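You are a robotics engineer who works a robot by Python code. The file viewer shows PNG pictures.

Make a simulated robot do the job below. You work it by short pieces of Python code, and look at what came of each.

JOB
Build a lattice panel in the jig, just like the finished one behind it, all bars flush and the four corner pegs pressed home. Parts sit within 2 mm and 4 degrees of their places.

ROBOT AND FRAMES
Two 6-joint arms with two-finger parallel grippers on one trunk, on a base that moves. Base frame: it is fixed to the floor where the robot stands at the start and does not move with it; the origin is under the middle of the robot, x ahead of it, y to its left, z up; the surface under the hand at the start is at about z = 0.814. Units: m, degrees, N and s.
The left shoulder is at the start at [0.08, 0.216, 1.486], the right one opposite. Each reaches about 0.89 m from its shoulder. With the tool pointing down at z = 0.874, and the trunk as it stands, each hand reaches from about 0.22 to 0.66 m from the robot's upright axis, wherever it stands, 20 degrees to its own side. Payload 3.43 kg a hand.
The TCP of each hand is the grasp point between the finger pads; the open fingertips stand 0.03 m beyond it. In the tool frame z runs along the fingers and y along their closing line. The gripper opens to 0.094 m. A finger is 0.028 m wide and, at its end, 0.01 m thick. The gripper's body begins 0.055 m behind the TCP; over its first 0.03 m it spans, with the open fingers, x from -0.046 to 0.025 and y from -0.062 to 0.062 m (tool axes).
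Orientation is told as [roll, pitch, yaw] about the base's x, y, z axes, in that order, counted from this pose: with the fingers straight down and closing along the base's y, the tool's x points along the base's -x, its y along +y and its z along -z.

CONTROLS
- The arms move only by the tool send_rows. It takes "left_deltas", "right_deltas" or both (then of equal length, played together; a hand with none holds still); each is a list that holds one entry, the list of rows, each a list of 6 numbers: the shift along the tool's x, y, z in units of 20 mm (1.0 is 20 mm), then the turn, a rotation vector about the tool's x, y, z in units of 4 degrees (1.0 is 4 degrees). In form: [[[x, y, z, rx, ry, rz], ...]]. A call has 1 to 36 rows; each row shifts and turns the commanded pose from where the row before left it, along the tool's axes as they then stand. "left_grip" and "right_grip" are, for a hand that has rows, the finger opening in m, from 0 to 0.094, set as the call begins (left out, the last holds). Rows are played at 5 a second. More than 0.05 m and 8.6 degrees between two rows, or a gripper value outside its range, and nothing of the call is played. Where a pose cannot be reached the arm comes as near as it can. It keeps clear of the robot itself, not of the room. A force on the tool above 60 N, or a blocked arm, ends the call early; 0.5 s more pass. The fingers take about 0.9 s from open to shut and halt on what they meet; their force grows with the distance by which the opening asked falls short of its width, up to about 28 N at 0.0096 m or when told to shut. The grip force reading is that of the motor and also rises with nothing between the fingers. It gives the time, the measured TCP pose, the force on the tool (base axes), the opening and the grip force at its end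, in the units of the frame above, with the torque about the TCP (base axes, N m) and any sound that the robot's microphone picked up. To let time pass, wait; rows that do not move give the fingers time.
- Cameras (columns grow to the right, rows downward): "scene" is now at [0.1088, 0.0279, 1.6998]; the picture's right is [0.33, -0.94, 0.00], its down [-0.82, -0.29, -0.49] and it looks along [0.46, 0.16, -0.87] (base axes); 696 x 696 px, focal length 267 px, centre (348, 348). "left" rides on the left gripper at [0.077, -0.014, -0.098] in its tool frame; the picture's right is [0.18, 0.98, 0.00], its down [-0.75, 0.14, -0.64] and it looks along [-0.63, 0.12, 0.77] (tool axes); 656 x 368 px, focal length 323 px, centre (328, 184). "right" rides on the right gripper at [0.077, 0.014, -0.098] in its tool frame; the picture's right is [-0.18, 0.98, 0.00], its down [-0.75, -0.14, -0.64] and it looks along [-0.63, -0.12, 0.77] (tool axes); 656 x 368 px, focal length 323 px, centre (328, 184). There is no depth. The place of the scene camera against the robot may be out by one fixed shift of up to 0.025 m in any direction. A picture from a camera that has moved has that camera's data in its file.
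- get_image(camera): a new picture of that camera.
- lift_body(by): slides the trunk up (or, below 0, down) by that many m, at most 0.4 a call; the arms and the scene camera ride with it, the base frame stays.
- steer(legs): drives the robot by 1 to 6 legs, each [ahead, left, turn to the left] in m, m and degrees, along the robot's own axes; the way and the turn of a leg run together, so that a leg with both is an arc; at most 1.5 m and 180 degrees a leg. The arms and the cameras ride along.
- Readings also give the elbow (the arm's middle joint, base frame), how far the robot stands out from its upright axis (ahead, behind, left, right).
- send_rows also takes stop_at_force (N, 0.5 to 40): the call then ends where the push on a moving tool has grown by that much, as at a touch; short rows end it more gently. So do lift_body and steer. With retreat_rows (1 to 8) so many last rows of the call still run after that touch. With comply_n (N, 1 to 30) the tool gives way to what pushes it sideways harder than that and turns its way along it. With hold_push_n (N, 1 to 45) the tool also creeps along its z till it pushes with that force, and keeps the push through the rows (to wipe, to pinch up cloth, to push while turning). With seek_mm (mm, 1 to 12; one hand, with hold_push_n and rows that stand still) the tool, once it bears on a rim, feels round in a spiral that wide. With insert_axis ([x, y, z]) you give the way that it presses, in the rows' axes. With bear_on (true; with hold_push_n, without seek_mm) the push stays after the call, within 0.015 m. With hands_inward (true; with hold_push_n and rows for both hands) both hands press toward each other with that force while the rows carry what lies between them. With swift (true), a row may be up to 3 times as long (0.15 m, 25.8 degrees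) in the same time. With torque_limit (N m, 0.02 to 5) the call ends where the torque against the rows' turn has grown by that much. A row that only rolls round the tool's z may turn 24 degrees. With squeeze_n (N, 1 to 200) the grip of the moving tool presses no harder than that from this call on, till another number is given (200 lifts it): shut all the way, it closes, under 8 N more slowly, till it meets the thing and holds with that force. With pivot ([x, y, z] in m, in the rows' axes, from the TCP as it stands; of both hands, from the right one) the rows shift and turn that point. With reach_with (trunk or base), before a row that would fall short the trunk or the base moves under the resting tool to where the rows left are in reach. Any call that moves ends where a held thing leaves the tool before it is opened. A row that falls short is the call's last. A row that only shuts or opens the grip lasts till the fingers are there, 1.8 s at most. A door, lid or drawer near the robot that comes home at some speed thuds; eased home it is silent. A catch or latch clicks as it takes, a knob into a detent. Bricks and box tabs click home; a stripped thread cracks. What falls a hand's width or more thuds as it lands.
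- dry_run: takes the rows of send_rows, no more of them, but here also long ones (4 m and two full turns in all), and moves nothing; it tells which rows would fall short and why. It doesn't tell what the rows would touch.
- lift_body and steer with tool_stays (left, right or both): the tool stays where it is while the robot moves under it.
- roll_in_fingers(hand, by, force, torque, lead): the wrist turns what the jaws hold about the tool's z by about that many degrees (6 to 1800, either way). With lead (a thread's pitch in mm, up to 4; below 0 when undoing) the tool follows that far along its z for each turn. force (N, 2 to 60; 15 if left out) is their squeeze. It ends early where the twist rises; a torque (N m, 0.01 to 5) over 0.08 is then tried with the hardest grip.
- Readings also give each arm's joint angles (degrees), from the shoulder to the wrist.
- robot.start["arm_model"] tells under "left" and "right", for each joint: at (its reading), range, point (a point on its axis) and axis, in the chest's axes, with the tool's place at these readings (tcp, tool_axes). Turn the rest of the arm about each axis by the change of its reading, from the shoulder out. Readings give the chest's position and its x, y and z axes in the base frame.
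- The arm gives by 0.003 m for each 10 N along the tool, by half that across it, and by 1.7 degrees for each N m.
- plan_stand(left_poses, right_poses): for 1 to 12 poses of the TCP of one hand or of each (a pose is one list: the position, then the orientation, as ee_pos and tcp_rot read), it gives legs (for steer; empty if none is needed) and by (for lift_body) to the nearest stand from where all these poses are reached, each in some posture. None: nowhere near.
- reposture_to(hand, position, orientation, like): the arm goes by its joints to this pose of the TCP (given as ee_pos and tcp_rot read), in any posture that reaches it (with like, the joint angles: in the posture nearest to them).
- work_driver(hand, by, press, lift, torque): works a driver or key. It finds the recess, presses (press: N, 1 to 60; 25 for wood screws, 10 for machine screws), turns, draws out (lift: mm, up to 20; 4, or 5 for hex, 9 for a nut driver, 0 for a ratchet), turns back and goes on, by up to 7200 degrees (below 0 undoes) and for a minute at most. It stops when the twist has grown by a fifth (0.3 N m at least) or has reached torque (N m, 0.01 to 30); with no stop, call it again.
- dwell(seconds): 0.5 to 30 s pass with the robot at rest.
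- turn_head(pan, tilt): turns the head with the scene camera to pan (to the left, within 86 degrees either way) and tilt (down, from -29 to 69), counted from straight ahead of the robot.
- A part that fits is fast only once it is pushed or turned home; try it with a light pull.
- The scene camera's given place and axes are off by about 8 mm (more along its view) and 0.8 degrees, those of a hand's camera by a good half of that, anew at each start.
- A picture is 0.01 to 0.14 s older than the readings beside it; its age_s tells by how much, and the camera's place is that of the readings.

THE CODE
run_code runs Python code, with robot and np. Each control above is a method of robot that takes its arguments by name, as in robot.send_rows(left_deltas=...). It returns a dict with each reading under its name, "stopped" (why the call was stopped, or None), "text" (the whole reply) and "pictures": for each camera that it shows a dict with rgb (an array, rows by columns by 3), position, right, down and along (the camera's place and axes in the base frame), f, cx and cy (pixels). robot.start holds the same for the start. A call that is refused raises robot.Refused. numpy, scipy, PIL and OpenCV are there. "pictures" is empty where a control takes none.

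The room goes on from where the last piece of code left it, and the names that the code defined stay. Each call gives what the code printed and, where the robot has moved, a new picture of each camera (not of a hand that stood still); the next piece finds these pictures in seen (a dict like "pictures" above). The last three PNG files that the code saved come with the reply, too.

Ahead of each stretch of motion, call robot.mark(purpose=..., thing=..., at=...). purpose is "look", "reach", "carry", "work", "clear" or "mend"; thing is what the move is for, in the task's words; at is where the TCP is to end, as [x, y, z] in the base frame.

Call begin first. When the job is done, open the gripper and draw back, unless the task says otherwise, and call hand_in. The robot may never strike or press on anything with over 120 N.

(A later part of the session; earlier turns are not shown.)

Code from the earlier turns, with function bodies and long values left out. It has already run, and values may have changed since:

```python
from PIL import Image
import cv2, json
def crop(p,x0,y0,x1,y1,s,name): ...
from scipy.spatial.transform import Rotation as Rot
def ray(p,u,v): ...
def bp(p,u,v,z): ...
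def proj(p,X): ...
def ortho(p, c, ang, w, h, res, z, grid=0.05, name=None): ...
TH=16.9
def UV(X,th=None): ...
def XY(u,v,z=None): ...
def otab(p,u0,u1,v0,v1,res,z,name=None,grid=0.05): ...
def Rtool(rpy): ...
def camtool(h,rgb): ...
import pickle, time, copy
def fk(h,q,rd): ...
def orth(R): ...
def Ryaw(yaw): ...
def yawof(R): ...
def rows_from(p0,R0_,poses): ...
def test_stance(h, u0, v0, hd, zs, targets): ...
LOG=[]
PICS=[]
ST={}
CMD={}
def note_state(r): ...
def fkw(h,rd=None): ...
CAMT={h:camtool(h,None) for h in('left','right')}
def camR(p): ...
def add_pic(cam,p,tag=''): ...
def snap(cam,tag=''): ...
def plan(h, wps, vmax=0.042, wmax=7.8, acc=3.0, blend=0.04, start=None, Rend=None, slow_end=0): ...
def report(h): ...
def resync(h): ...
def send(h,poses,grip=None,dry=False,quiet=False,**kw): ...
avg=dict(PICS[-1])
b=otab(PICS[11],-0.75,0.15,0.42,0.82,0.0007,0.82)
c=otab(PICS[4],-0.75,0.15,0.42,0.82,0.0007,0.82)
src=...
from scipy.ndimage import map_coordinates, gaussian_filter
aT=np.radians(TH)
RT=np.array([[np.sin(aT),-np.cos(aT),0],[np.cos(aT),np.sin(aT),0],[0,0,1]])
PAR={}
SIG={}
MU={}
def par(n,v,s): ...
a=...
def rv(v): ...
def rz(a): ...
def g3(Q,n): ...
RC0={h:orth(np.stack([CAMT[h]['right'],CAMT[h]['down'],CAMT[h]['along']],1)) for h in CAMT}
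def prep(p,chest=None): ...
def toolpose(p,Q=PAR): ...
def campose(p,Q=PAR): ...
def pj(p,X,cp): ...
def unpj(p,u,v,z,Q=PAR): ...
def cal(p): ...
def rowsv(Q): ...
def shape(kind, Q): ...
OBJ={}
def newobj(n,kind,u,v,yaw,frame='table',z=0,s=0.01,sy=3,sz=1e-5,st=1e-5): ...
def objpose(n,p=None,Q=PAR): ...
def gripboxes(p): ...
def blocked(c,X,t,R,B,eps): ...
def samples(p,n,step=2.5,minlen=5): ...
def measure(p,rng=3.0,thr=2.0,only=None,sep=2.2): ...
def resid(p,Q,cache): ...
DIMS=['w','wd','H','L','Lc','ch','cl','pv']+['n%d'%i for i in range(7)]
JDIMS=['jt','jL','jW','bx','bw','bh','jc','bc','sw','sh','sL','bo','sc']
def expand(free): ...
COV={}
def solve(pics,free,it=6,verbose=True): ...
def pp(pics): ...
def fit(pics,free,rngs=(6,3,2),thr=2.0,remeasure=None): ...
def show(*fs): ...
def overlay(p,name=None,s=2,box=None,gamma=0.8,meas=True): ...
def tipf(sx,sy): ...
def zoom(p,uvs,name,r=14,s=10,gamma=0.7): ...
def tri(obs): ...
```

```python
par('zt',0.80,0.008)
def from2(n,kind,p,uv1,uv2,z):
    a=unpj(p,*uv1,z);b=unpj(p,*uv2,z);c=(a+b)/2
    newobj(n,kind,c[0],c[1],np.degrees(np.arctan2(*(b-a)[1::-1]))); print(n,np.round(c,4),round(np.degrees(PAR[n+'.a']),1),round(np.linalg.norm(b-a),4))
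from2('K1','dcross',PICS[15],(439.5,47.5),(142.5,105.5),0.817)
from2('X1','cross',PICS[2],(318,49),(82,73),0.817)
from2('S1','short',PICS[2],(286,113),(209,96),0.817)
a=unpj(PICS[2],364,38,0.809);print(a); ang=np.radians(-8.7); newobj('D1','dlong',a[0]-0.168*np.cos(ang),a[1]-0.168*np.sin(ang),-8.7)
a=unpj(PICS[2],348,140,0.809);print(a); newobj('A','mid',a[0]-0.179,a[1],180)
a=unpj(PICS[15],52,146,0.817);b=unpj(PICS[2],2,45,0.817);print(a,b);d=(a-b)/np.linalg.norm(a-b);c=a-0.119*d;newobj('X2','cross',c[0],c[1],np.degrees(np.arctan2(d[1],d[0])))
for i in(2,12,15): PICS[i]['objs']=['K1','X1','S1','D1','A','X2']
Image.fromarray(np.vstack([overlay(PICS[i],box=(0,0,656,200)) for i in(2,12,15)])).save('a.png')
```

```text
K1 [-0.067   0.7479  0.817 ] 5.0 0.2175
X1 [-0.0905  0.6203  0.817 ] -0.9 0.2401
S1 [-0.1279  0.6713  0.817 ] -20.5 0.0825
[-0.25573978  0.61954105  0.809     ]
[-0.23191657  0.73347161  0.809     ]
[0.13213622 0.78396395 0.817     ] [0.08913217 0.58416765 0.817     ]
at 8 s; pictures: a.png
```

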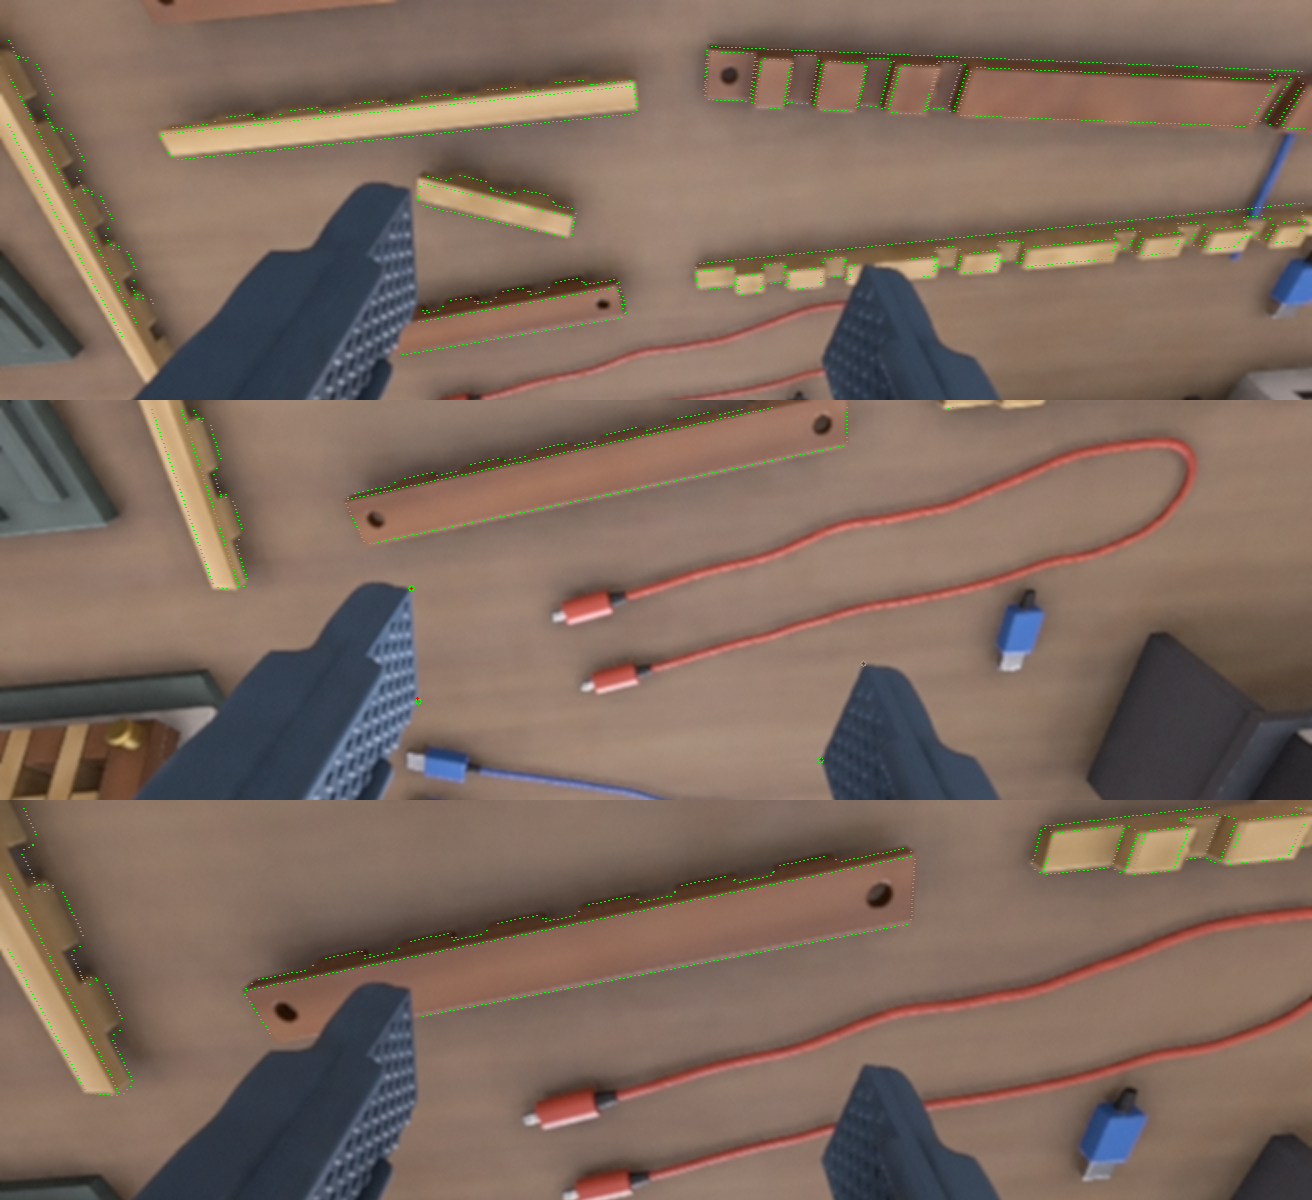

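```python
LP=[PICS[i] for i in(2,12,15)]
t0=time.time()
objs=[n+'.' for n in ['K1','X1','S1','D1','A','X2']]
fit(LP,objs+['H','zt','w','wd'],rngs=(4,3))
fit(LP+[PICS[1]],objs+DIMS+['zt','left.','right.','fw','fz','fo']+pp(LP),rngs=(3,2,2))
print(time.time()-t0)
show(DIMS+['zt'],'left.',['fw','fz','fo'],*objs,*pp(LP))
Image.fromarray(np.vstack([overlay(PICS[i],box=(0,0,656,200)) for i in(2,12,15)])).save('a.png')
```

```text
fit n=2365 med|r|=0.29 [(2, 0.23), (12, 0.55), (15, 0.26)]
fit n=2359 med|r|=0.19 [(2, 0.18), (12, 0.2), (15, 0.2), (1, 0.48)]
3.893690824508667
w=12.48(0.06) wd=22.47(0.10) H=19.28(0.13) L=362.78(1.20) Lc=238.53(0.78) ch=1.31(0.10) cl=0.06(0.11) pv=35.06(0.12) n0=-134.80(0.47) n1=-99.62(0.39) n2=-35.35(0.43) n3=-0.06(0.32) n4=64.54(0.30) n5=99.85(0.39) n6=135.19(0.53) zt=798.75(1.47)
left.tx=-0.26(0.69) left.rx=-0.20(0.11) left.ty=3.73(0.33) left.ry=0.08(0.11) left.tz=6.82(1.14) left.rz=0.17(0.11)
fw=27.36(0.31) fz=29.94(0.49) fo=0.41(0.40)
K1.x=-67.00(0.55) K1.y=748.39(0.89) K1.a=5.18(0.13)
X1.x=-90.90(0.59) X1.y=619.74(0.78) X1.a=-0.69(0.15)
S1.x=-127.46(0.50) S1.y=670.72(0.80) S1.a=-22.32(0.34)
D1.x=-424.14(0.98) D1.y=646.99(1.00) D1.a=-9.02(0.13)
A.x=-413.27(0.99) A.y=735.89(1.07) A.a=179.37(0.14)
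X2.x=112.24(1.07) X2.y=666.85(0.98) X2.a=79.92(0.17)
p2.tx=-0.03(0.43) p2.rx=0.00(0.03) p2.ty=0.15(0.44) p2.ry=-0.02(0.03) p2.tz=0.04(0.38) p2.rz=0.02(0.03)
p12.tx=-0.04(0.36) p12.rx=-0.00(0.03) p12.ty=-0.62(0.35) p12.ry=-0.00(0.03) p12.tz=-0.07(0.39) p12.rz=-0.00(0.03)
p15.tx=0.07(0.35) p15.rx=-0.00(0.03) p15.ty=0.47(0.36) p15.ry=0.02(0.03) p15.tz=0.04(0.38) p15.rz=-0.02(0.02)
at 8 s; pictures: a.png
```

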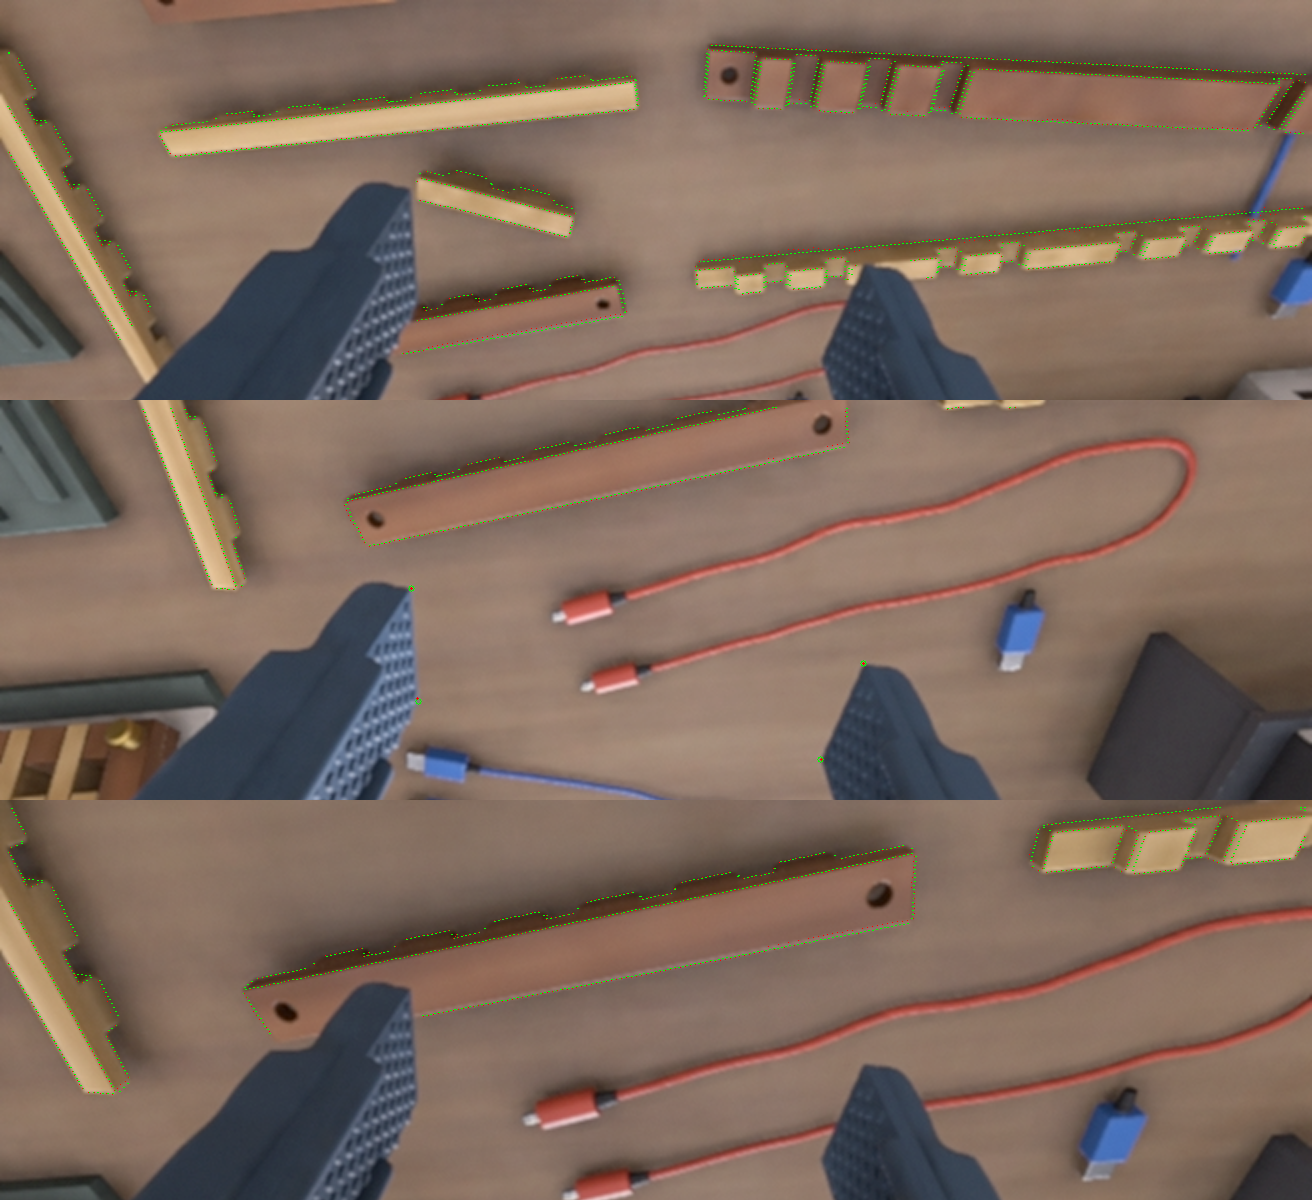

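```python
def bluemask(p):
    a=cv2.GaussianBlur(p['rgb'],(0,0),0.8).astype(int);m=((a[...,2]-a[...,0]>35)).astype(np.uint8)
    m=cv2.morphologyEx(m,cv2.MORPH_CLOSE,np.ones((13,13),np.uint8));return cv2.dilate(m,np.ones((5,5),np.uint8))>0
PICS[4]['rgb']=avg['rgb']
SP=[PICS[i] for i in(4,11,14)]
for p in SP:
    prep(p);p['mask']=bluemask(p);p['objs']=['K1','X1','S1','D1','A','X2']
for p in SP: print(p['id'],np.round(pj(p,objpose('X1')[0]+[0,0,0.019],campose(p)),1))
fit(SP,['scene.'],rngs=(5,4,3,2));show('scene.')
p=PICS[4]
for n,kind,a,b,z in [('K2','dcross',(286.5,357),(352,361),0.818),('X3','cross',(298,369.5),(365,372.5),0.818),('X4','cross',(283,382.5),(351.5,385),0.818),('X5','cross',(517.5,276.3),(576,280.3),0.818),('S2','short',(513.5,297),(534,294.5),0.818),
    ('Dl','plain',(556.5,291.3),(588,369),0.809),('E','mid',(565.5,289.3),(599,367),0.809),('D2','dlong',(586,309.5),(628,395),0.809)]:
    from2(n,kind,p,(a[0]-.5,a[1]-.5),(b[0]-.5,b[1]-.5),z)
for n,kind,uv,sgn in[('B','mid',(172.5,354.5),1),('C','plain',(179,371),-1)]:
    a=unpj(p,*uv,0.809);newobj(n,kind,a[0]+0.181,a[1]-0.001,0 if sgn>0 else 180);print(n,a)
c=[unpj(PICS[1],*uv,0.807) for uv in[(40,90),(498,139),(224,244)]];print(c)
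newobj('J','jig',(c[0][0]+c[1][0])/2,(c[0][1]+c[1][1])/2,0);PAR['jL']=c[2][0]-c[1][0];PAR['jW']=c[2][1]-c[0][1]
ALLB=['K1','X1','S1','D1','A','X2','K2','X3','X4','X5','S2','Dl','E','D2','B','C']
for p in SP: p['objs']=ALLB+['J']
PICS[1]['objs']=['J','X2','K1']
overlay(PICS[4],'a.png',s=3,box=(160,260,660,420));overlay(PICS[1],'b.png')
```

```text
4 [328.4 343.3]
11 [290.8 375.5]
14 [285.3 363.1]
fit n=652 med|r|=0.26 [(4, 0.26), (11, 0.28), (14, 0.26)]
scene.tx=8.26(2.20) scene.rx=0.09(0.10) scene.ty=11.60(1.50) scene.ry=-0.43(0.13) scene.tz=-16.55(1.58) scene.rz=0.28(0.03)
K2 [-0.119   0.5586  0.818 ] -1.6 0.2396
X3 [-0.0708  0.5128  0.818 ] -0.5 0.2382
X4 [-0.1164  0.4627  0.818 ] 0.1 0.2377
X5 [0.8232 0.9863 0.818 ] -3.4 0.2427
S2 [0.6993 0.8848 0.818 ] 10.7 0.0893
Dl [0.8454 0.7419 0.809 ] -91.4 0.3606
E [0.8871 0.753  0.809 ] -91.3 0.3636
D2 [0.9366 0.6493 0.809 ] -89.8 0.3606
B [-0.66557288  0.55788114  0.809     ]
C [-0.61746321  0.49270632  0.809     ]
[array([0.58165753, 0.46424824, 0.807     ]), array([0.18001297, 0.74577589, 0.807     ]), array([0.57437574, 0.74244246, 0.807     ])]
at 8 s; pictures: a.png, b.png
```

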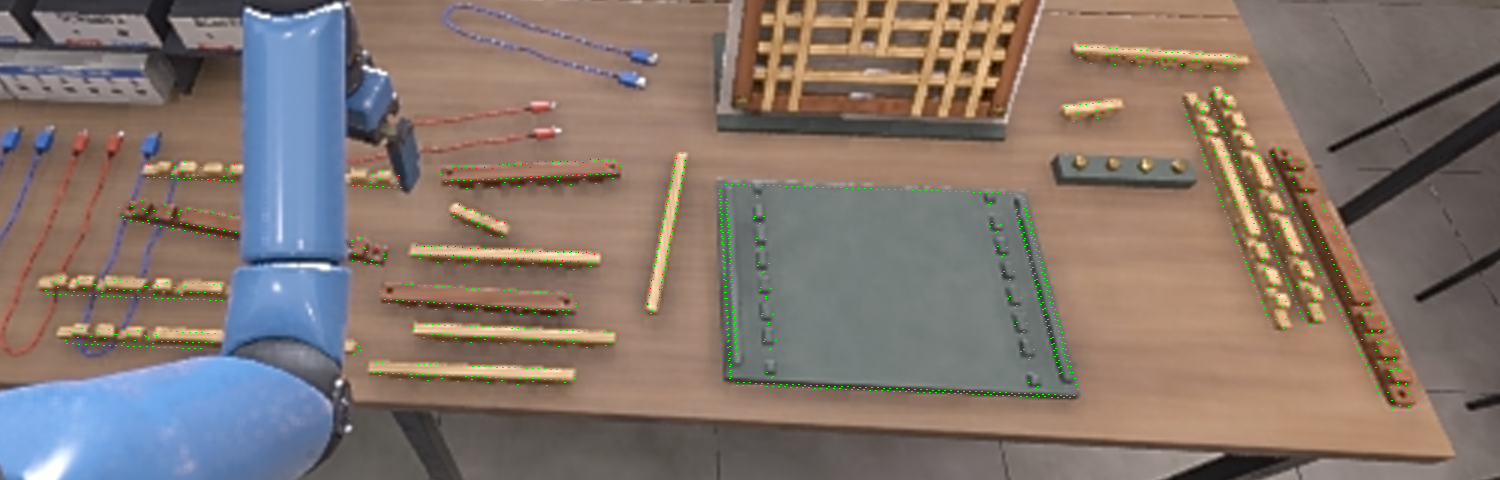

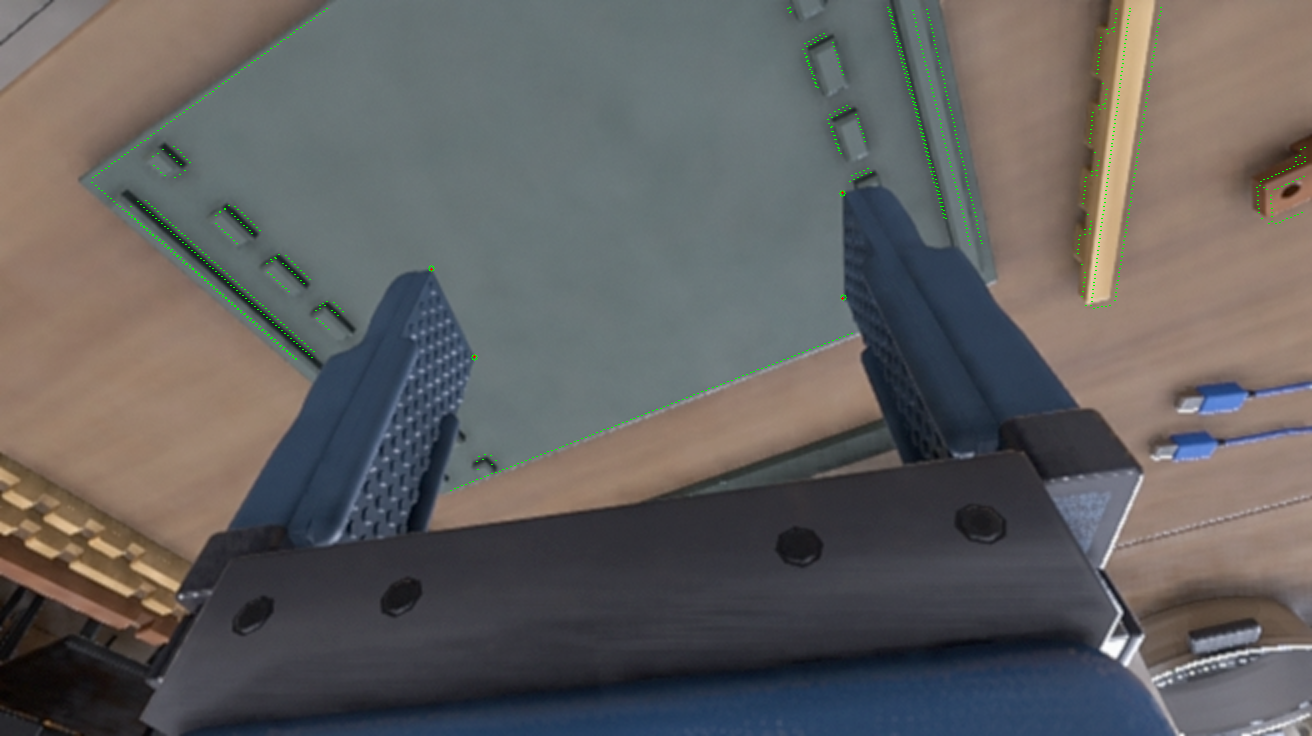

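```python
PICS[1]['objs']=['X2','K1']
fit([PICS[1]],['right.'],rngs=(5,3,2));show('right.')
PICS[1]['objs']=['J','X2','K1']
PAR['jL']=0.402;PAR['jW']=0.278;PAR['sw']=0.010;PAR['sL']=0.25
fit([PICS[1]],['J.','jL','jW'],rngs=(4,3))
for i in(2,12,15): PICS[i]['objs']=['K1','X1','S1','D1','A','X2','K2','J']
ALLP=LP+[PICS[1]]+SP
t0=time.time()
fit(SP,[n+'.' for n in ALLB[6:]],rngs=(2.5,2))
fit(ALLP,[n+'.' for n in ALLB+['J']]+DIMS+JDIMS+['zt','left.','right.','scene.','fw','fz','fo']+pp(ALLP),rngs=(2.5,2))
print(time.time()-t0)
show(DIMS+['zt'],JDIMS,'left.','right.','scene.',*[n+'.' for n in ALLB+['J']])
overlay(PICS[14],'a.png',s=3,box=(90,260,660,450));overlay(PICS[1],'b.png')
```

```text
fit n=237 med|r|=0.17 [(1, 0.17)]
right.tx=4.56(0.34) right.rx=-0.09(0.08) right.ty=3.59(0.28) right.ry=0.26(0.05) right.tz=-3.27(0.37) right.rz=1.17(0.05)
fit n=723 med|r|=0.42 [(1, 0.41)]
fit n=2477 med|r|=0.31 [(4, 0.3), (11, 0.3), (14, 0.31)]
fit n=5769 med|r|=0.24 [(2, 0.18), (12, 0.24), (15, 0.21), (1, 0.22), (4, 0.34), (11, 0.28), (14, 0.28)]
15.717193603515625
w=12.52(0.05) wd=22.48(0.07) H=19.15(0.09) L=363.45(0.83) Lc=238.28(0.42) ch=1.29(0.10) cl=0.01(0.10) pv=35.08(0.08) n0=-135.11(0.34) n1=-99.94(0.29) n2=-35.63(0.41) n3=-0.32(0.31) n4=64.41(0.27) n5=99.68(0.32) n6=135.02(0.41) zt=799.52(1.29)
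jt=5.55(0.25) jL=404.49(0.86) jW=281.23(0.60) bx=150.50(0.33) bw=10.12(0.20) bh=5.99(0.21) jc=0.01(0.23) bc=1.48(0.33) sw=9.45(0.25) sh=6.87(0.23) sL=248.04(0.77) bo=12.06(0.53) sc=1.73(0.33)
left.tx=-0.05(0.66) left.rx=-0.19(0.09) left.ty=3.65(0.26) left.ry=0.09(0.07) left.tz=6.43(1.10) left.rz=0.23(0.07)
right.tx=3.70(0.69) right.rx=0.21(0.09) right.ty=2.74(0.33) right.ry=0.47(0.09) right.tz=-3.07(1.17) right.rz=1.28(0.07)
scene.tx=7.65(1.72) scene.rx=0.55(0.15) scene.ty=4.08(2.44) scene.ry=-0.45(0.09) scene.tz=-19.45(2.11) scene.rz=0.32(0.07)
K1.x=-67.31(0.38) K1.y=747.88(0.79) K1.a=5.14(0.08)
X1.x=-91.19(0.42) X1.y=619.25(0.70) X1.a=-0.76(0.10)
S1.x=-127.56(0.45) S1.y=670.25(0.75) S1.a=-22.46(0.31)
D1.x=-424.31(0.77) D1.y=646.82(0.87) D1.a=-9.08(0.08)
A.x=-413.79(0.77) A.y=735.82(0.93) A.a=179.28(0.08)
X2.x=111.71(0.45) X2.y=666.18(0.76) X2.a=79.87(0.11)
K2.x=-133.71(1.33) K2.y=558.93(0.76) K2.a=-1.78(0.25)
X3.x=-70.83(10.00) X3.y=512.29(0.77) X3.a=-0.64(0.29)
X4.x=-116.38(10.00) X4.y=462.55(0.77) X4.a=0.13(0.28)
X5.x=823.38(9.98) X5.y=988.92(1.95) X5.a=-3.58(0.41)
S2.x=699.14(9.85) S2.y=885.52(2.22) S2.a=10.16(0.88)
Dl.x=846.50(1.79) Dl.y=741.91(9.99) Dl.a=-91.89(0.20)
E.x=889.72(1.91) E.y=752.98(10.00) E.a=-91.65(0.21)
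D2.x=939.52(2.01) D2.y=650.33(1.54) D2.a=-90.70(0.20)
B.x=-484.49(10.00) B.y=560.61(0.97) B.a=-0.87(0.21)
C.x=-436.40(10.00) C.y=495.47(1.14) C.a=177.80(0.41)
J.x=378.24(0.73) J.y=607.35(0.83) J.a=-0.68(0.09)
at 8 s; pictures: a.png, b.png
```

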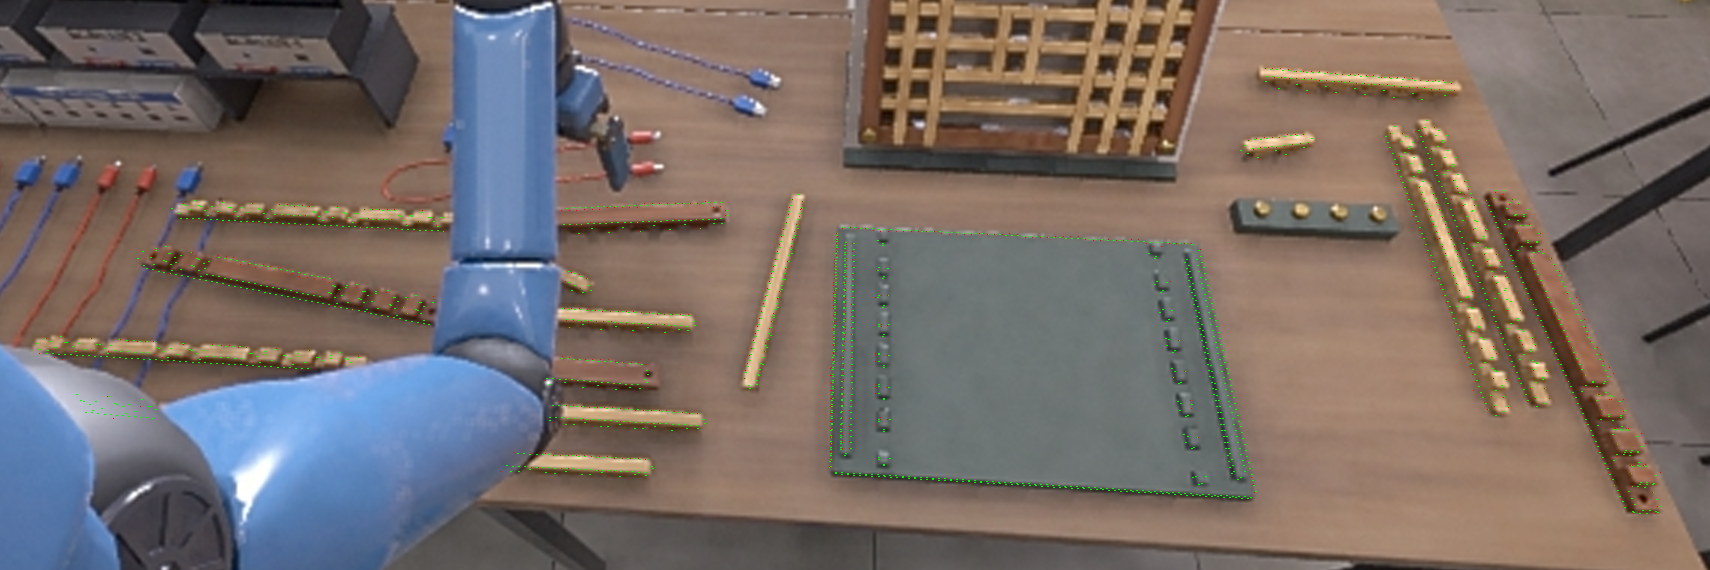

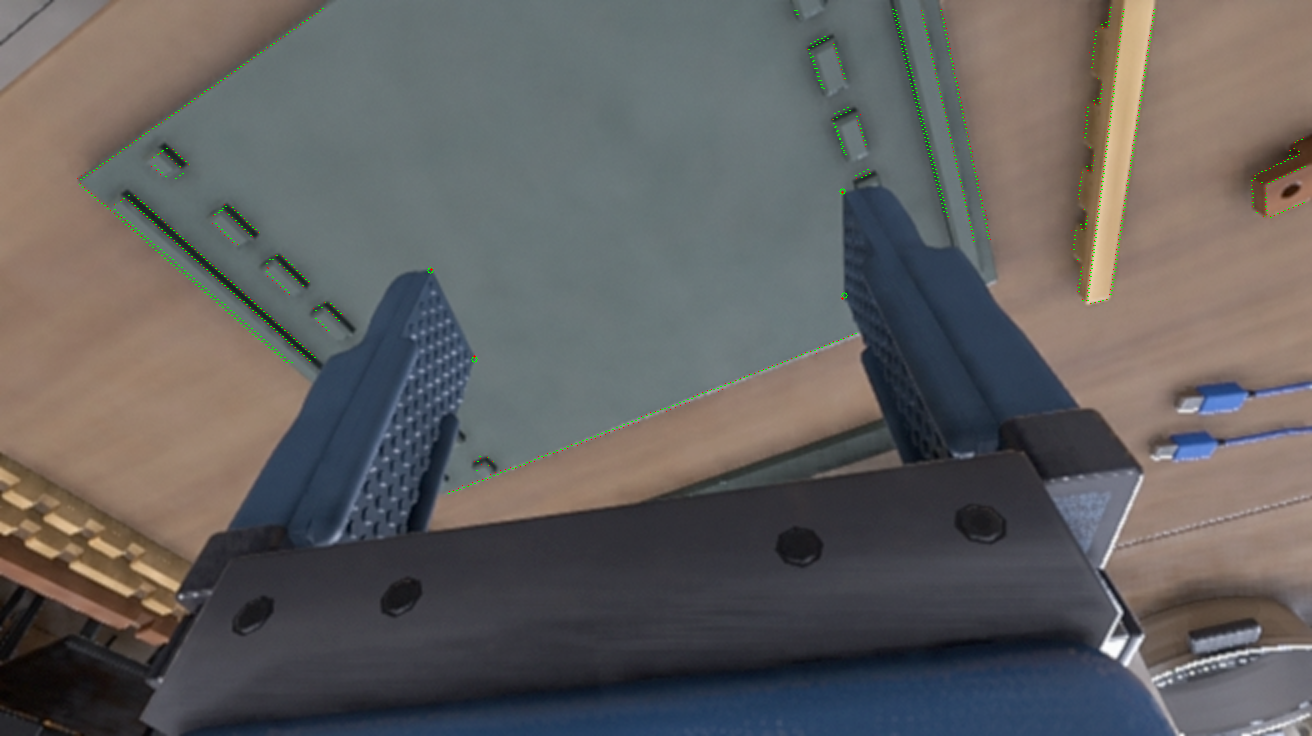

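```python
PAR['K2.x']=MU['K2.x']=-0.119
def W(u,v,z,yaw): return (XY(u,v,z),yaw+TH)
def cur(h):
    p,R=CMD[h]; return np.array([*UV(p),p[2],yawof(R)-TH])
def go(h,wps,grip=None,dry=False,check=True,pk={},**kw):
    ps=plan(h,[W(*w) for w in wps],**pk)
    if check or dry:
        r=robot.dry_run(**{h+'_deltas':[rows_from(*CMD[h],ps)]})
        if dry or 'every row' not in r['text']:
            print(len(ps),'rows',r['text'][:500])
            if not dry: raise RuntimeError('short')
            return
    return send(h,ps,grip=grip,**kw)
def mark(pu,th,w): robot.mark(purpose=pu,thing=th,at=[round(float(x),4) for x in XY(*w[:3])])
def obj(n):
    t,R=objpose(n); return t,np.degrees(np.arctan2(R[1,0],R[0,0]))
STANCE={'from':len(LOG)-1}
def chest_mean():
    L=LOG[STANCE['from']:]; seen_=[];out=[]
    for l in L:
        c=np.array(l['chest position']);ax=np.array(l['chest axes'][2])
        key=tuple(c)
        if key in seen_: continue
        seen_.append(key);out.append(c-ax*[1,1,0]*c[2])
    if len(out)<4: return None
    c=np.array(ST['chest position']);m=np.mean(out,0)+np.array(ST['chest axes'][2])*[1,1,0]*c[2];m[2]=c[2]
    return m
def look(cam,objs,tag='',n=3):
    rs=[robot.get_image(camera=cam)['pictures'][cam] for _ in range(n)]
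    d=dict(rs[-1]);d['rgb']=np.clip(np.round(np.mean([r['rgb'].astype(float) for r in rs],0)),0,255).astype(np.uint8)
    p=add_pic(cam,d,tag);prep(p,chest_mean() if cam!='scene' else None);p['objs']=list(objs)
    if cam=='scene': p['mask']=bluemask(p)
    return p
t,a=obj('D1')
w=(t[0],t[1],0.915,a-90)
mark('reach','long dark frame bar',(t[0],t[1],0.834))
go('left',[w],grip=0.05)
p=look('left',['D1','A','B','C','K1','K2','X1','S1','X3','X4'],'above D1');print(p['id'])
overlay(p,'a.png')
```

```text
left t=11.5 cmd uvz [-0.4243  0.6468  0.915 ] yaw -99.08 | ee-cmd [2.  0.6 0.9] fk-cmd [1.1 0.7 0.9] rot [ 0.23 -0.01  0.1 ] F [0.6, 0.3, 0.1] T [0.0, -0.01, 0.02] w 0.0499 0.1 q [61.1, 28.0, 0.0, 75.3, -0.1, -103.1, -143.6] chest [0.1701, -0.0795, 1.3862] stop: None
17
at 11 s; pictures: scene, left, a.png
```

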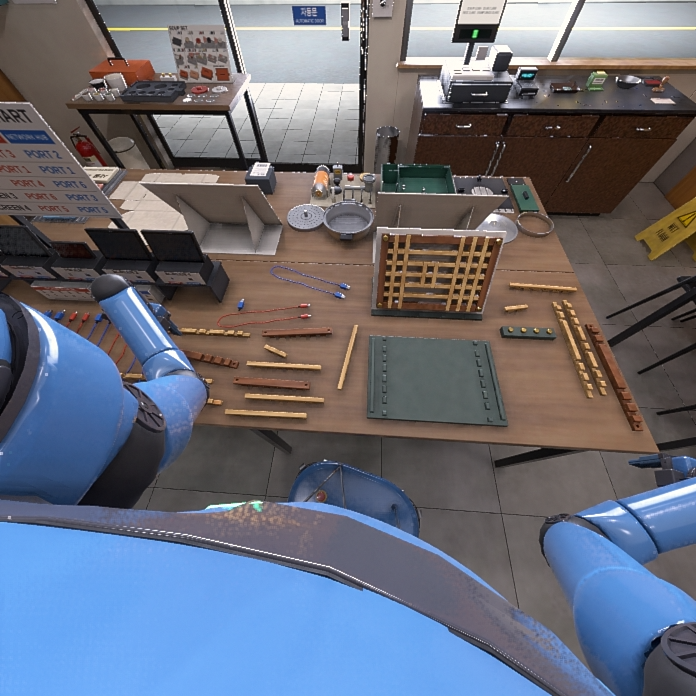

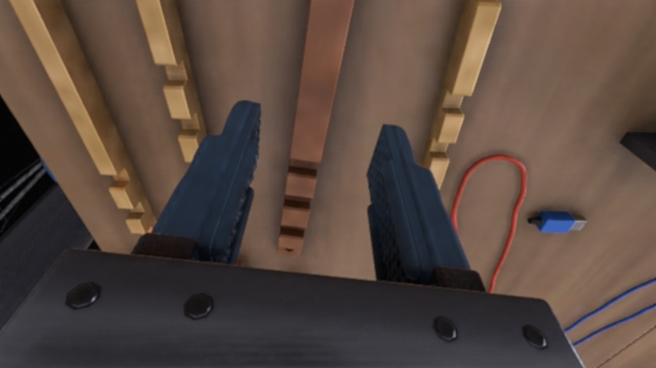

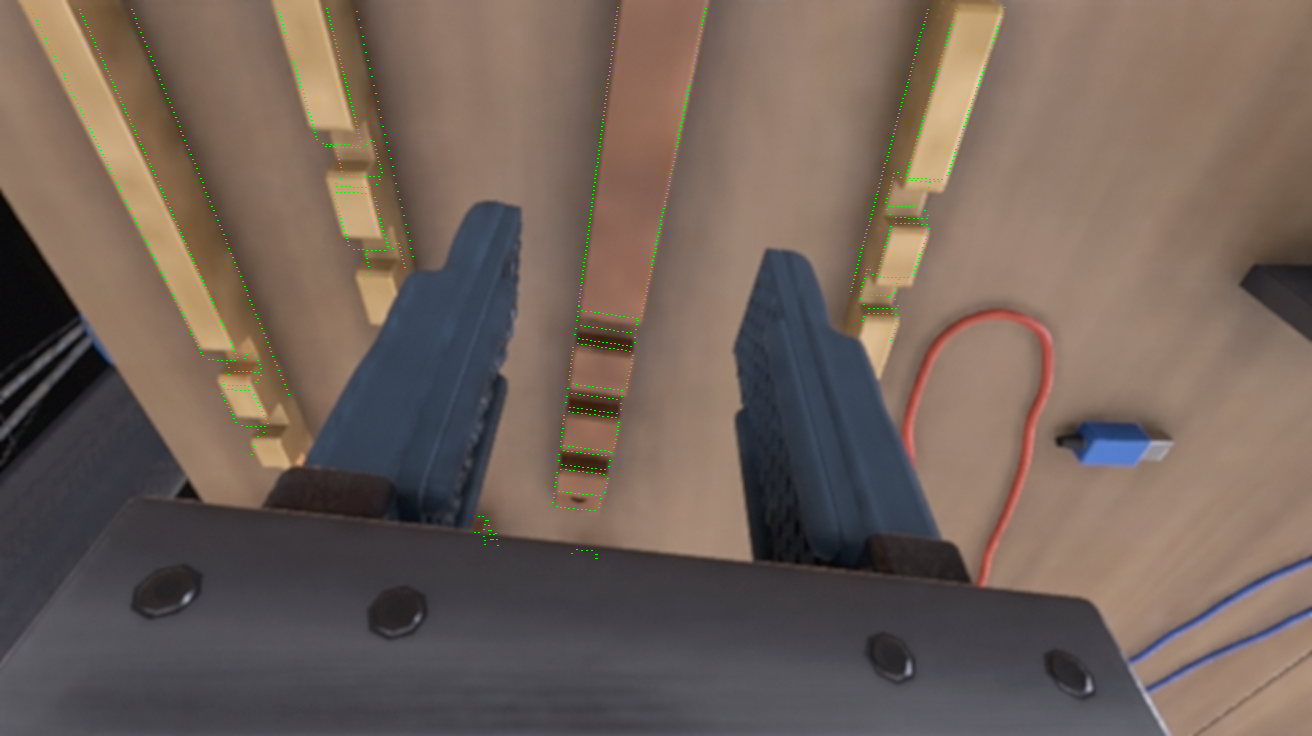

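```python
r=robot.get_image(camera='left'); print(r.keys()); print(r['text'][:900])
PAR['B.x']-=0.005;PAR['C.x']-=0.003
for n in 'BC': MU[n+'.x']=PAR[n+'.x']
p17=PICS[17]
fit([p17],['B.','C.'],rngs=(7,4,3))
LP.append(p17);ALLP.append(p17)
for q in ALLP: measure(q,2.5)
GLOB=DIMS+JDIMS+['zt','left.','right.','scene.','fw','fz','fo']
fit(ALLP,[n+'.' for n in ALLB+['J']]+GLOB+pp(ALLP),rngs=(5,3,2),remeasure=[p17])
fit(ALLP,[n+'.' for n in ALLB+['J']]+GLOB+pp(ALLP),rngs=(2,))
show(DIMS+['zt'],JDIMS,'left.','right.','scene.',*[n+'.' for n in ['D1','A','B','C','K2','J']],*pp(LP))
overlay(p17,'a.png')
```

```text
dict_keys(['stopped', 'text', 'taken', 'pictures'])
taken
fit n=946 med|r|=0.58 [(17, 0.58)]
fit n=6721 med|r|=0.24 [(2, 0.19), (12, 0.26), (15, 0.21), (1, 0.22), (4, 0.29), (11, 0.3), (14, 0.33), (17, 0.19)]
fit n=6766 med|r|=0.24 [(2, 0.19), (12, 0.26), (15, 0.2), (1, 0.22), (4, 0.32), (11, 0.29), (14, 0.29), (17, 0.2)]
w=12.40(0.04) wd=22.22(0.06) H=19.29(0.08) L=361.37(0.55) Lc=237.87(0.32) ch=1.27(0.05) cl=0.12(0.08) pv=35.00(0.07) n0=-134.37(0.24) n1=-99.33(0.21) n2=-35.47(0.24) n3=-0.32(0.21) n4=64.34(0.18) n5=99.49(0.21) n6=134.75(0.27) zt=801.13(0.89)
jt=6.08(0.25) jL=402.14(0.72) jW=279.59(0.50) bx=149.61(0.28) bw=9.99(0.20) bh=6.10(0.20) jc=0.39(0.23) bc=1.18(0.36) sw=9.44(0.26) sh=6.55(0.24) sL=246.47(0.70) bo=11.12(0.53) sc=1.74(0.33)
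left.tx=0.54(0.50) left.rx=-0.20(0.06) left.ty=3.17(0.34) left.ry=-0.01(0.06) left.tz=5.40(0.87) left.rz=0.22(0.06)
right.tx=3.86(0.54) right.rx=0.16(0.09) right.ty=2.56(0.32) right.ry=0.52(0.08) right.tz=-3.02(0.99) right.rz=1.28(0.06)
scene.tx=10.99(1.69) scene.rx=0.76(0.15) scene.ty=1.86(2.24) scene.ry=-0.60(0.09) scene.tz=-22.04(2.06) scene.rz=0.28(0.06)
D1.x=-422.71(0.50) D1.y=646.23(0.46) D1.a=-9.13(0.07)
A.x=-411.67(0.48) A.y=734.90(0.44) A.a=179.30(0.07)
B.x=-490.63(0.60) B.y=558.86(0.54) B.a=-0.60(0.11)
C.x=-442.72(0.63) C.y=493.53(0.55) C.a=179.18(0.11)
K2.x=-118.00(0.59) K2.y=557.79(0.53) K2.a=-1.69(0.25)
J.x=377.53(0.61) J.y=606.94(0.76) J.a=-0.72(0.08)
p2.tx=0.08(0.32) p2.rx=0.01(0.03) p2.ty=0.40(0.31) p2.ry=-0.00(0.03) p2.tz=0.06(0.29) p2.rz=0.00(0.02)
p12.tx=-0.01(0.33) p12.rx=-0.01(0.03) p12.ty=-0.80(0.30) p12.ry=0.00(0.03) p12.tz=-0.22(0.33) p12.rz=0.01(0.02)
p15.tx=0.04(0.30) p15.rx=-0.01(0.03) p15.ty=0.25(0.29) p15.ry=0.02(0.03) p15.tz=0.35(0.28) p15.rz=-0.01(0.02)
p17.tx=-0.30(0.45) p17.rx=-0.02(0.03) p17.ty=-0.25(0.42) p17.ry=-0.01(0.03) p17.tz=-0.11(0.30) p17.rz=-0.01(0.03)
at 11 s; pictures: a.png
```

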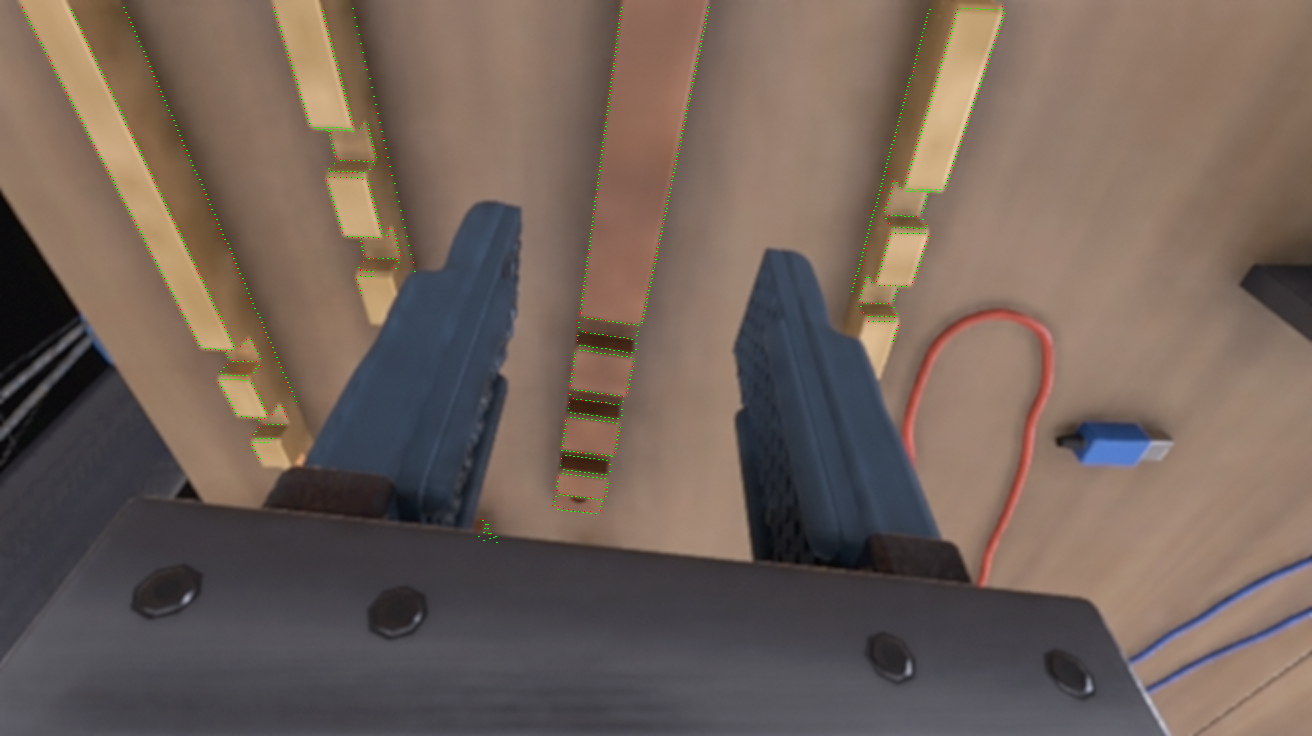

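```python
def actual(p):
    t,R=toolpose(p); return np.array([*t,np.degrees(np.arctan2(-R[1,0],-R[0,0]))-90])
def wrap(a): return (a+180)%360-180
OFF={'left':np.zeros(4),'right':np.zeros(4)}   # actual - commanded
def sync(p):
    h=p['cam'];c,R=p['cmd'][h];d=actual(p)-np.array([*UV(c),c[2],yawof(R)-TH]);d[3]=wrap(d[3]);OFF[h]=d
    Ra=RT.T@toolpose(p)[1];print('actual-cmd',np.round(d*[1e3,1e3,1e3,1],2),'tilt(u,v)',np.round(np.degrees(RT@Rot.from_matrix(Ra@Ryaw(yawof(Ra)).T).as_rotvec())[:2],2))
def A_(h,w): return tuple(np.array(w,float)-OFF[h])
def grip(h,g,**kw): return send(h,[CMD[h]],grip=g,**kw)
sync(p17)
t,a=obj('D1');zt=PAR['zt']
go('left',[A_('left',(t[0],t[1],zt+0.034,a-90))],pk=dict(vmax=0.025))
grip('left',0.0)
p18=look('left',['D1','A','B','C'],'grip D1')
fit([p18],pp([p18]),rngs=(4,2));show(*pp([p18]));sync(p18)
overlay(p18,'a.png')
```

```text
actual-cmd [-0.27  1.3   0.58  0.05] tilt(u,v) [0.09 0.09]
left t=13.2 cmd uvz [-0.4224  0.6449  0.8346] yaw -99.17 | ee-cmd [ 1.4 -0.2  0.7] fk-cmd [0.8 0.2 0.6] rot [ 0.23 -0.01  0.27] F [0.1, 0.2, 0.8] T [-0.03, 0.03, -0.01] w 0.0499 0.0 q [61.1, 27.5, 0.0, 61.6, -0.1, -88.9, -143.5] chest [0.17, -0.0795, 1.3862] stop: None
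left t=14.4 cmd uvz [-0.4224  0.6449  0.8346] yaw -99.17 | ee-cmd [ 0.6  0.3 -1.2] fk-cmd [0.2 1.7 1.3] rot [0.28 0.08 0.26] F [-0.3, 0.6, 0.1] T [0.01, 0.0, 0.01] w 0.0214 27.5 q [61.2, 27.7, 0.0, 61.4, -0.2, -88.9, -143.6] chest [0.17, -0.0795, 1.3862] stop: None
fit n=1015 med|r|=0.40 [(18, 0.4)]
p18.tx=0.10(0.03) p18.rx=-0.07(0.02) p18.ty=0.97(0.03) p18.ry=0.06(0.02) p18.tz=0.91(0.02) p18.rz=-0.05(0.01)
actual-cmd [-0.49  1.68  0.49  0.23] tilt(u,v) [-0.14  0.17]
at 14 s; pictures: scene, left, a.png
```

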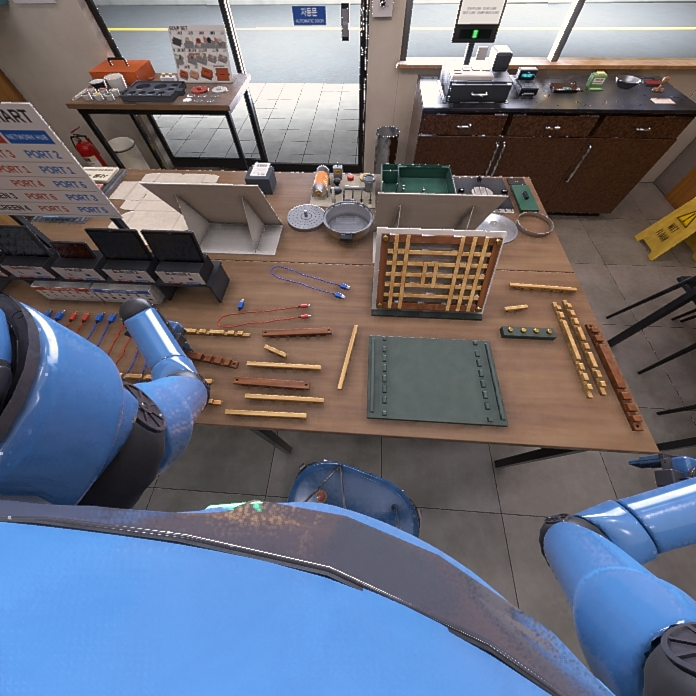

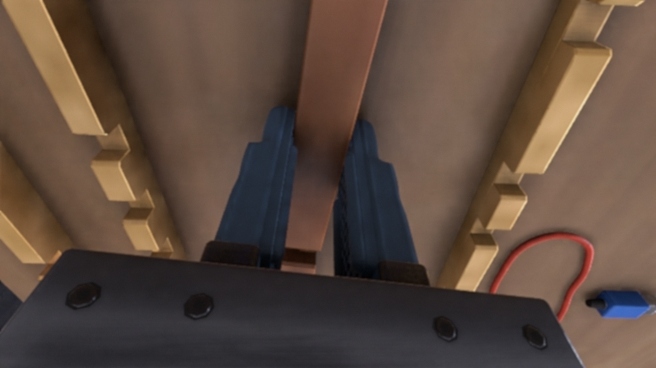

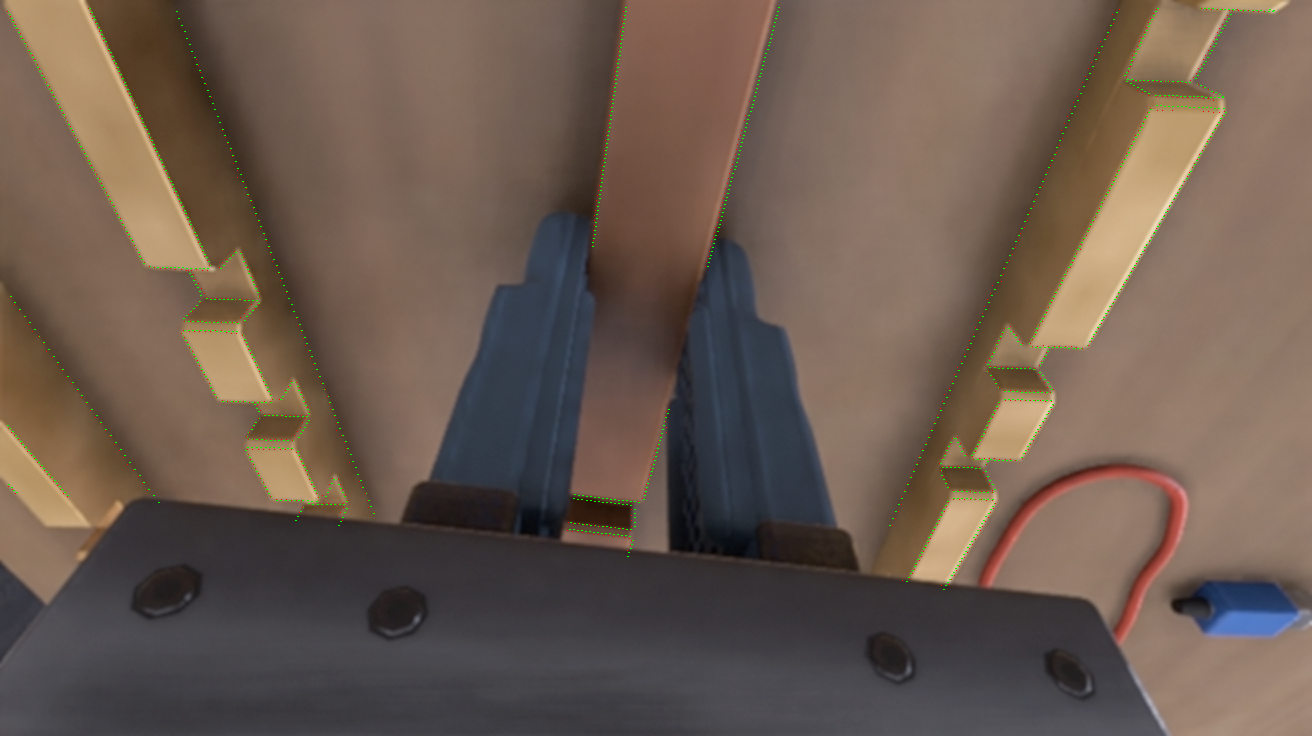

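```python
def hold(n,kind,p,src,flip=False):
    t,R=objpose(src);tp,tR=toolpose(p);tR=tR@np.diag([-1.,1,-1]);q=tR.T@(t-tp);Rr=tR.T@R
    a=np.degrees(np.arctan2(Rr[1,0],Rr[0,0]));a0=0 if abs(a)<90 else 180
    newobj(n,kind,q[0],0,a0,frame='tool',z=q[2],s=0.001,sy=0.15,sz=0.0004,st=np.radians(0.2));SIG[n+'.y']=0.0002
    e=Rot.from_matrix(rz(np.radians(a)).T@Rr).as_rotvec();PAR[n+'.b']=MU[n+'.b']=e[1];SIG[n+'.c']=np.radians(0.1)
    p['objs']=[n if o==src else o for o in p['objs']];p['meas'].pop(src,None)
    print('held',n,np.round(q*1e3,2),round(a,2),np.round(np.degrees(e),2))
hold('hD1','dlong',p18,'D1')
LP.append(p18);ALLP.append(p18)
fit(ALLP,[n+'.' for n in ALLB+['J','hD1']]+GLOB+pp(ALLP),rngs=(2,2),remeasure=[p18,p17])
show(DIMS+['zt'],'left.','hD1.','J.',*pp([p17,p18]))
def slot(x,y,z=0):
    t,R=objpose('J');return t+R@np.array([x,y,z]),obj('J')[1]
t,a=slot(0,rowsv(PAR)[0]);print(t,a)
c=cur('left')
mark('carry','long dark frame bar',(t[0],t[1],0.841))
go('left',[(c[0],c[1],0.905,c[3]),(-0.05,0.62,0.905,-95),A_('left',(t[0],t[1],0.915,a-90))],pk=dict(blend=0.05))
p19=look('left',['hD1','J'],'D1 over jig')
overlay(p19,'a.png')
```

```text
held hD1 [  0.36  -0.25 -33.91] -0.18 [ 0.16 -0.14  0.  ]
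fit n=7856 med|r|=0.24 [(2, 0.2), (12, 0.31), (15, 0.2), (1, 0.23), (4, 0.32), (11, 0.31), (14, 0.3), (17, 0.2), (18, 0.22)]
w=12.30(0.03) wd=22.09(0.05) H=19.69(0.06) L=360.31(0.44) Lc=237.88(0.30) ch=1.44(0.03) cl=0.26(0.04) pv=35.00(0.07) n0=-134.02(0.20) n1=-99.01(0.19) n2=-34.79(0.17) n3=0.21(0.14) n4=64.17(0.14) n5=99.21(0.17) n6=134.24(0.21) zt=801.28(0.54)
left.tx=0.22(0.37) left.rx=-0.04(0.05) left.ty=4.08(0.20) left.ry=-0.14(0.05) left.tz=4.79(0.52) left.rz=0.17(0.05)
hD1.x=0.98(0.56) hD1.y=-0.04(0.15) hD1.z=-34.21(0.36) hD1.a=-0.16(0.08) hD1.b=-0.27(0.18) hD1.c=-0.01(0.10)
J.x=377.66(0.57) J.y=606.78(0.67) J.a=-0.68(0.08)
p17.tx=-0.21(0.33) p17.rx=-0.03(0.03) p17.ty=-0.69(0.31) p17.ry=-0.03(0.03) p17.tz=-0.37(0.26) p17.rz=0.03(0.02)
p18.tx=0.21(0.32) p18.rx=0.00(0.02) p18.ty=0.16(0.31) p18.ry=0.03(0.03) p18.tz=0.72(0.26) p18.rz=-0.06(0.02)
[0.37638541 0.49889243 0.80786173] -0.678100642558823
left t=19.7 cmd uvz [0.3769 0.4972 0.9145] yaw -90.91 | ee-cmd [ 1.4  0.7 -3.1] fk-cmd [ 0.7  1.3 -2.1] rot [ 0.22 -0.08 -0.24] F [0.0, 0.1, -1.0] T [-0.01, 0.02, 0.0] w 0.0214 28.2 q [-46.6, 22.4, 0.0, 83.6, -0.2, -106.1, -28.1] chest [0.17, -0.0796, 1.3862] stop: None
at 20 s; pictures: scene, left, a.png
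```

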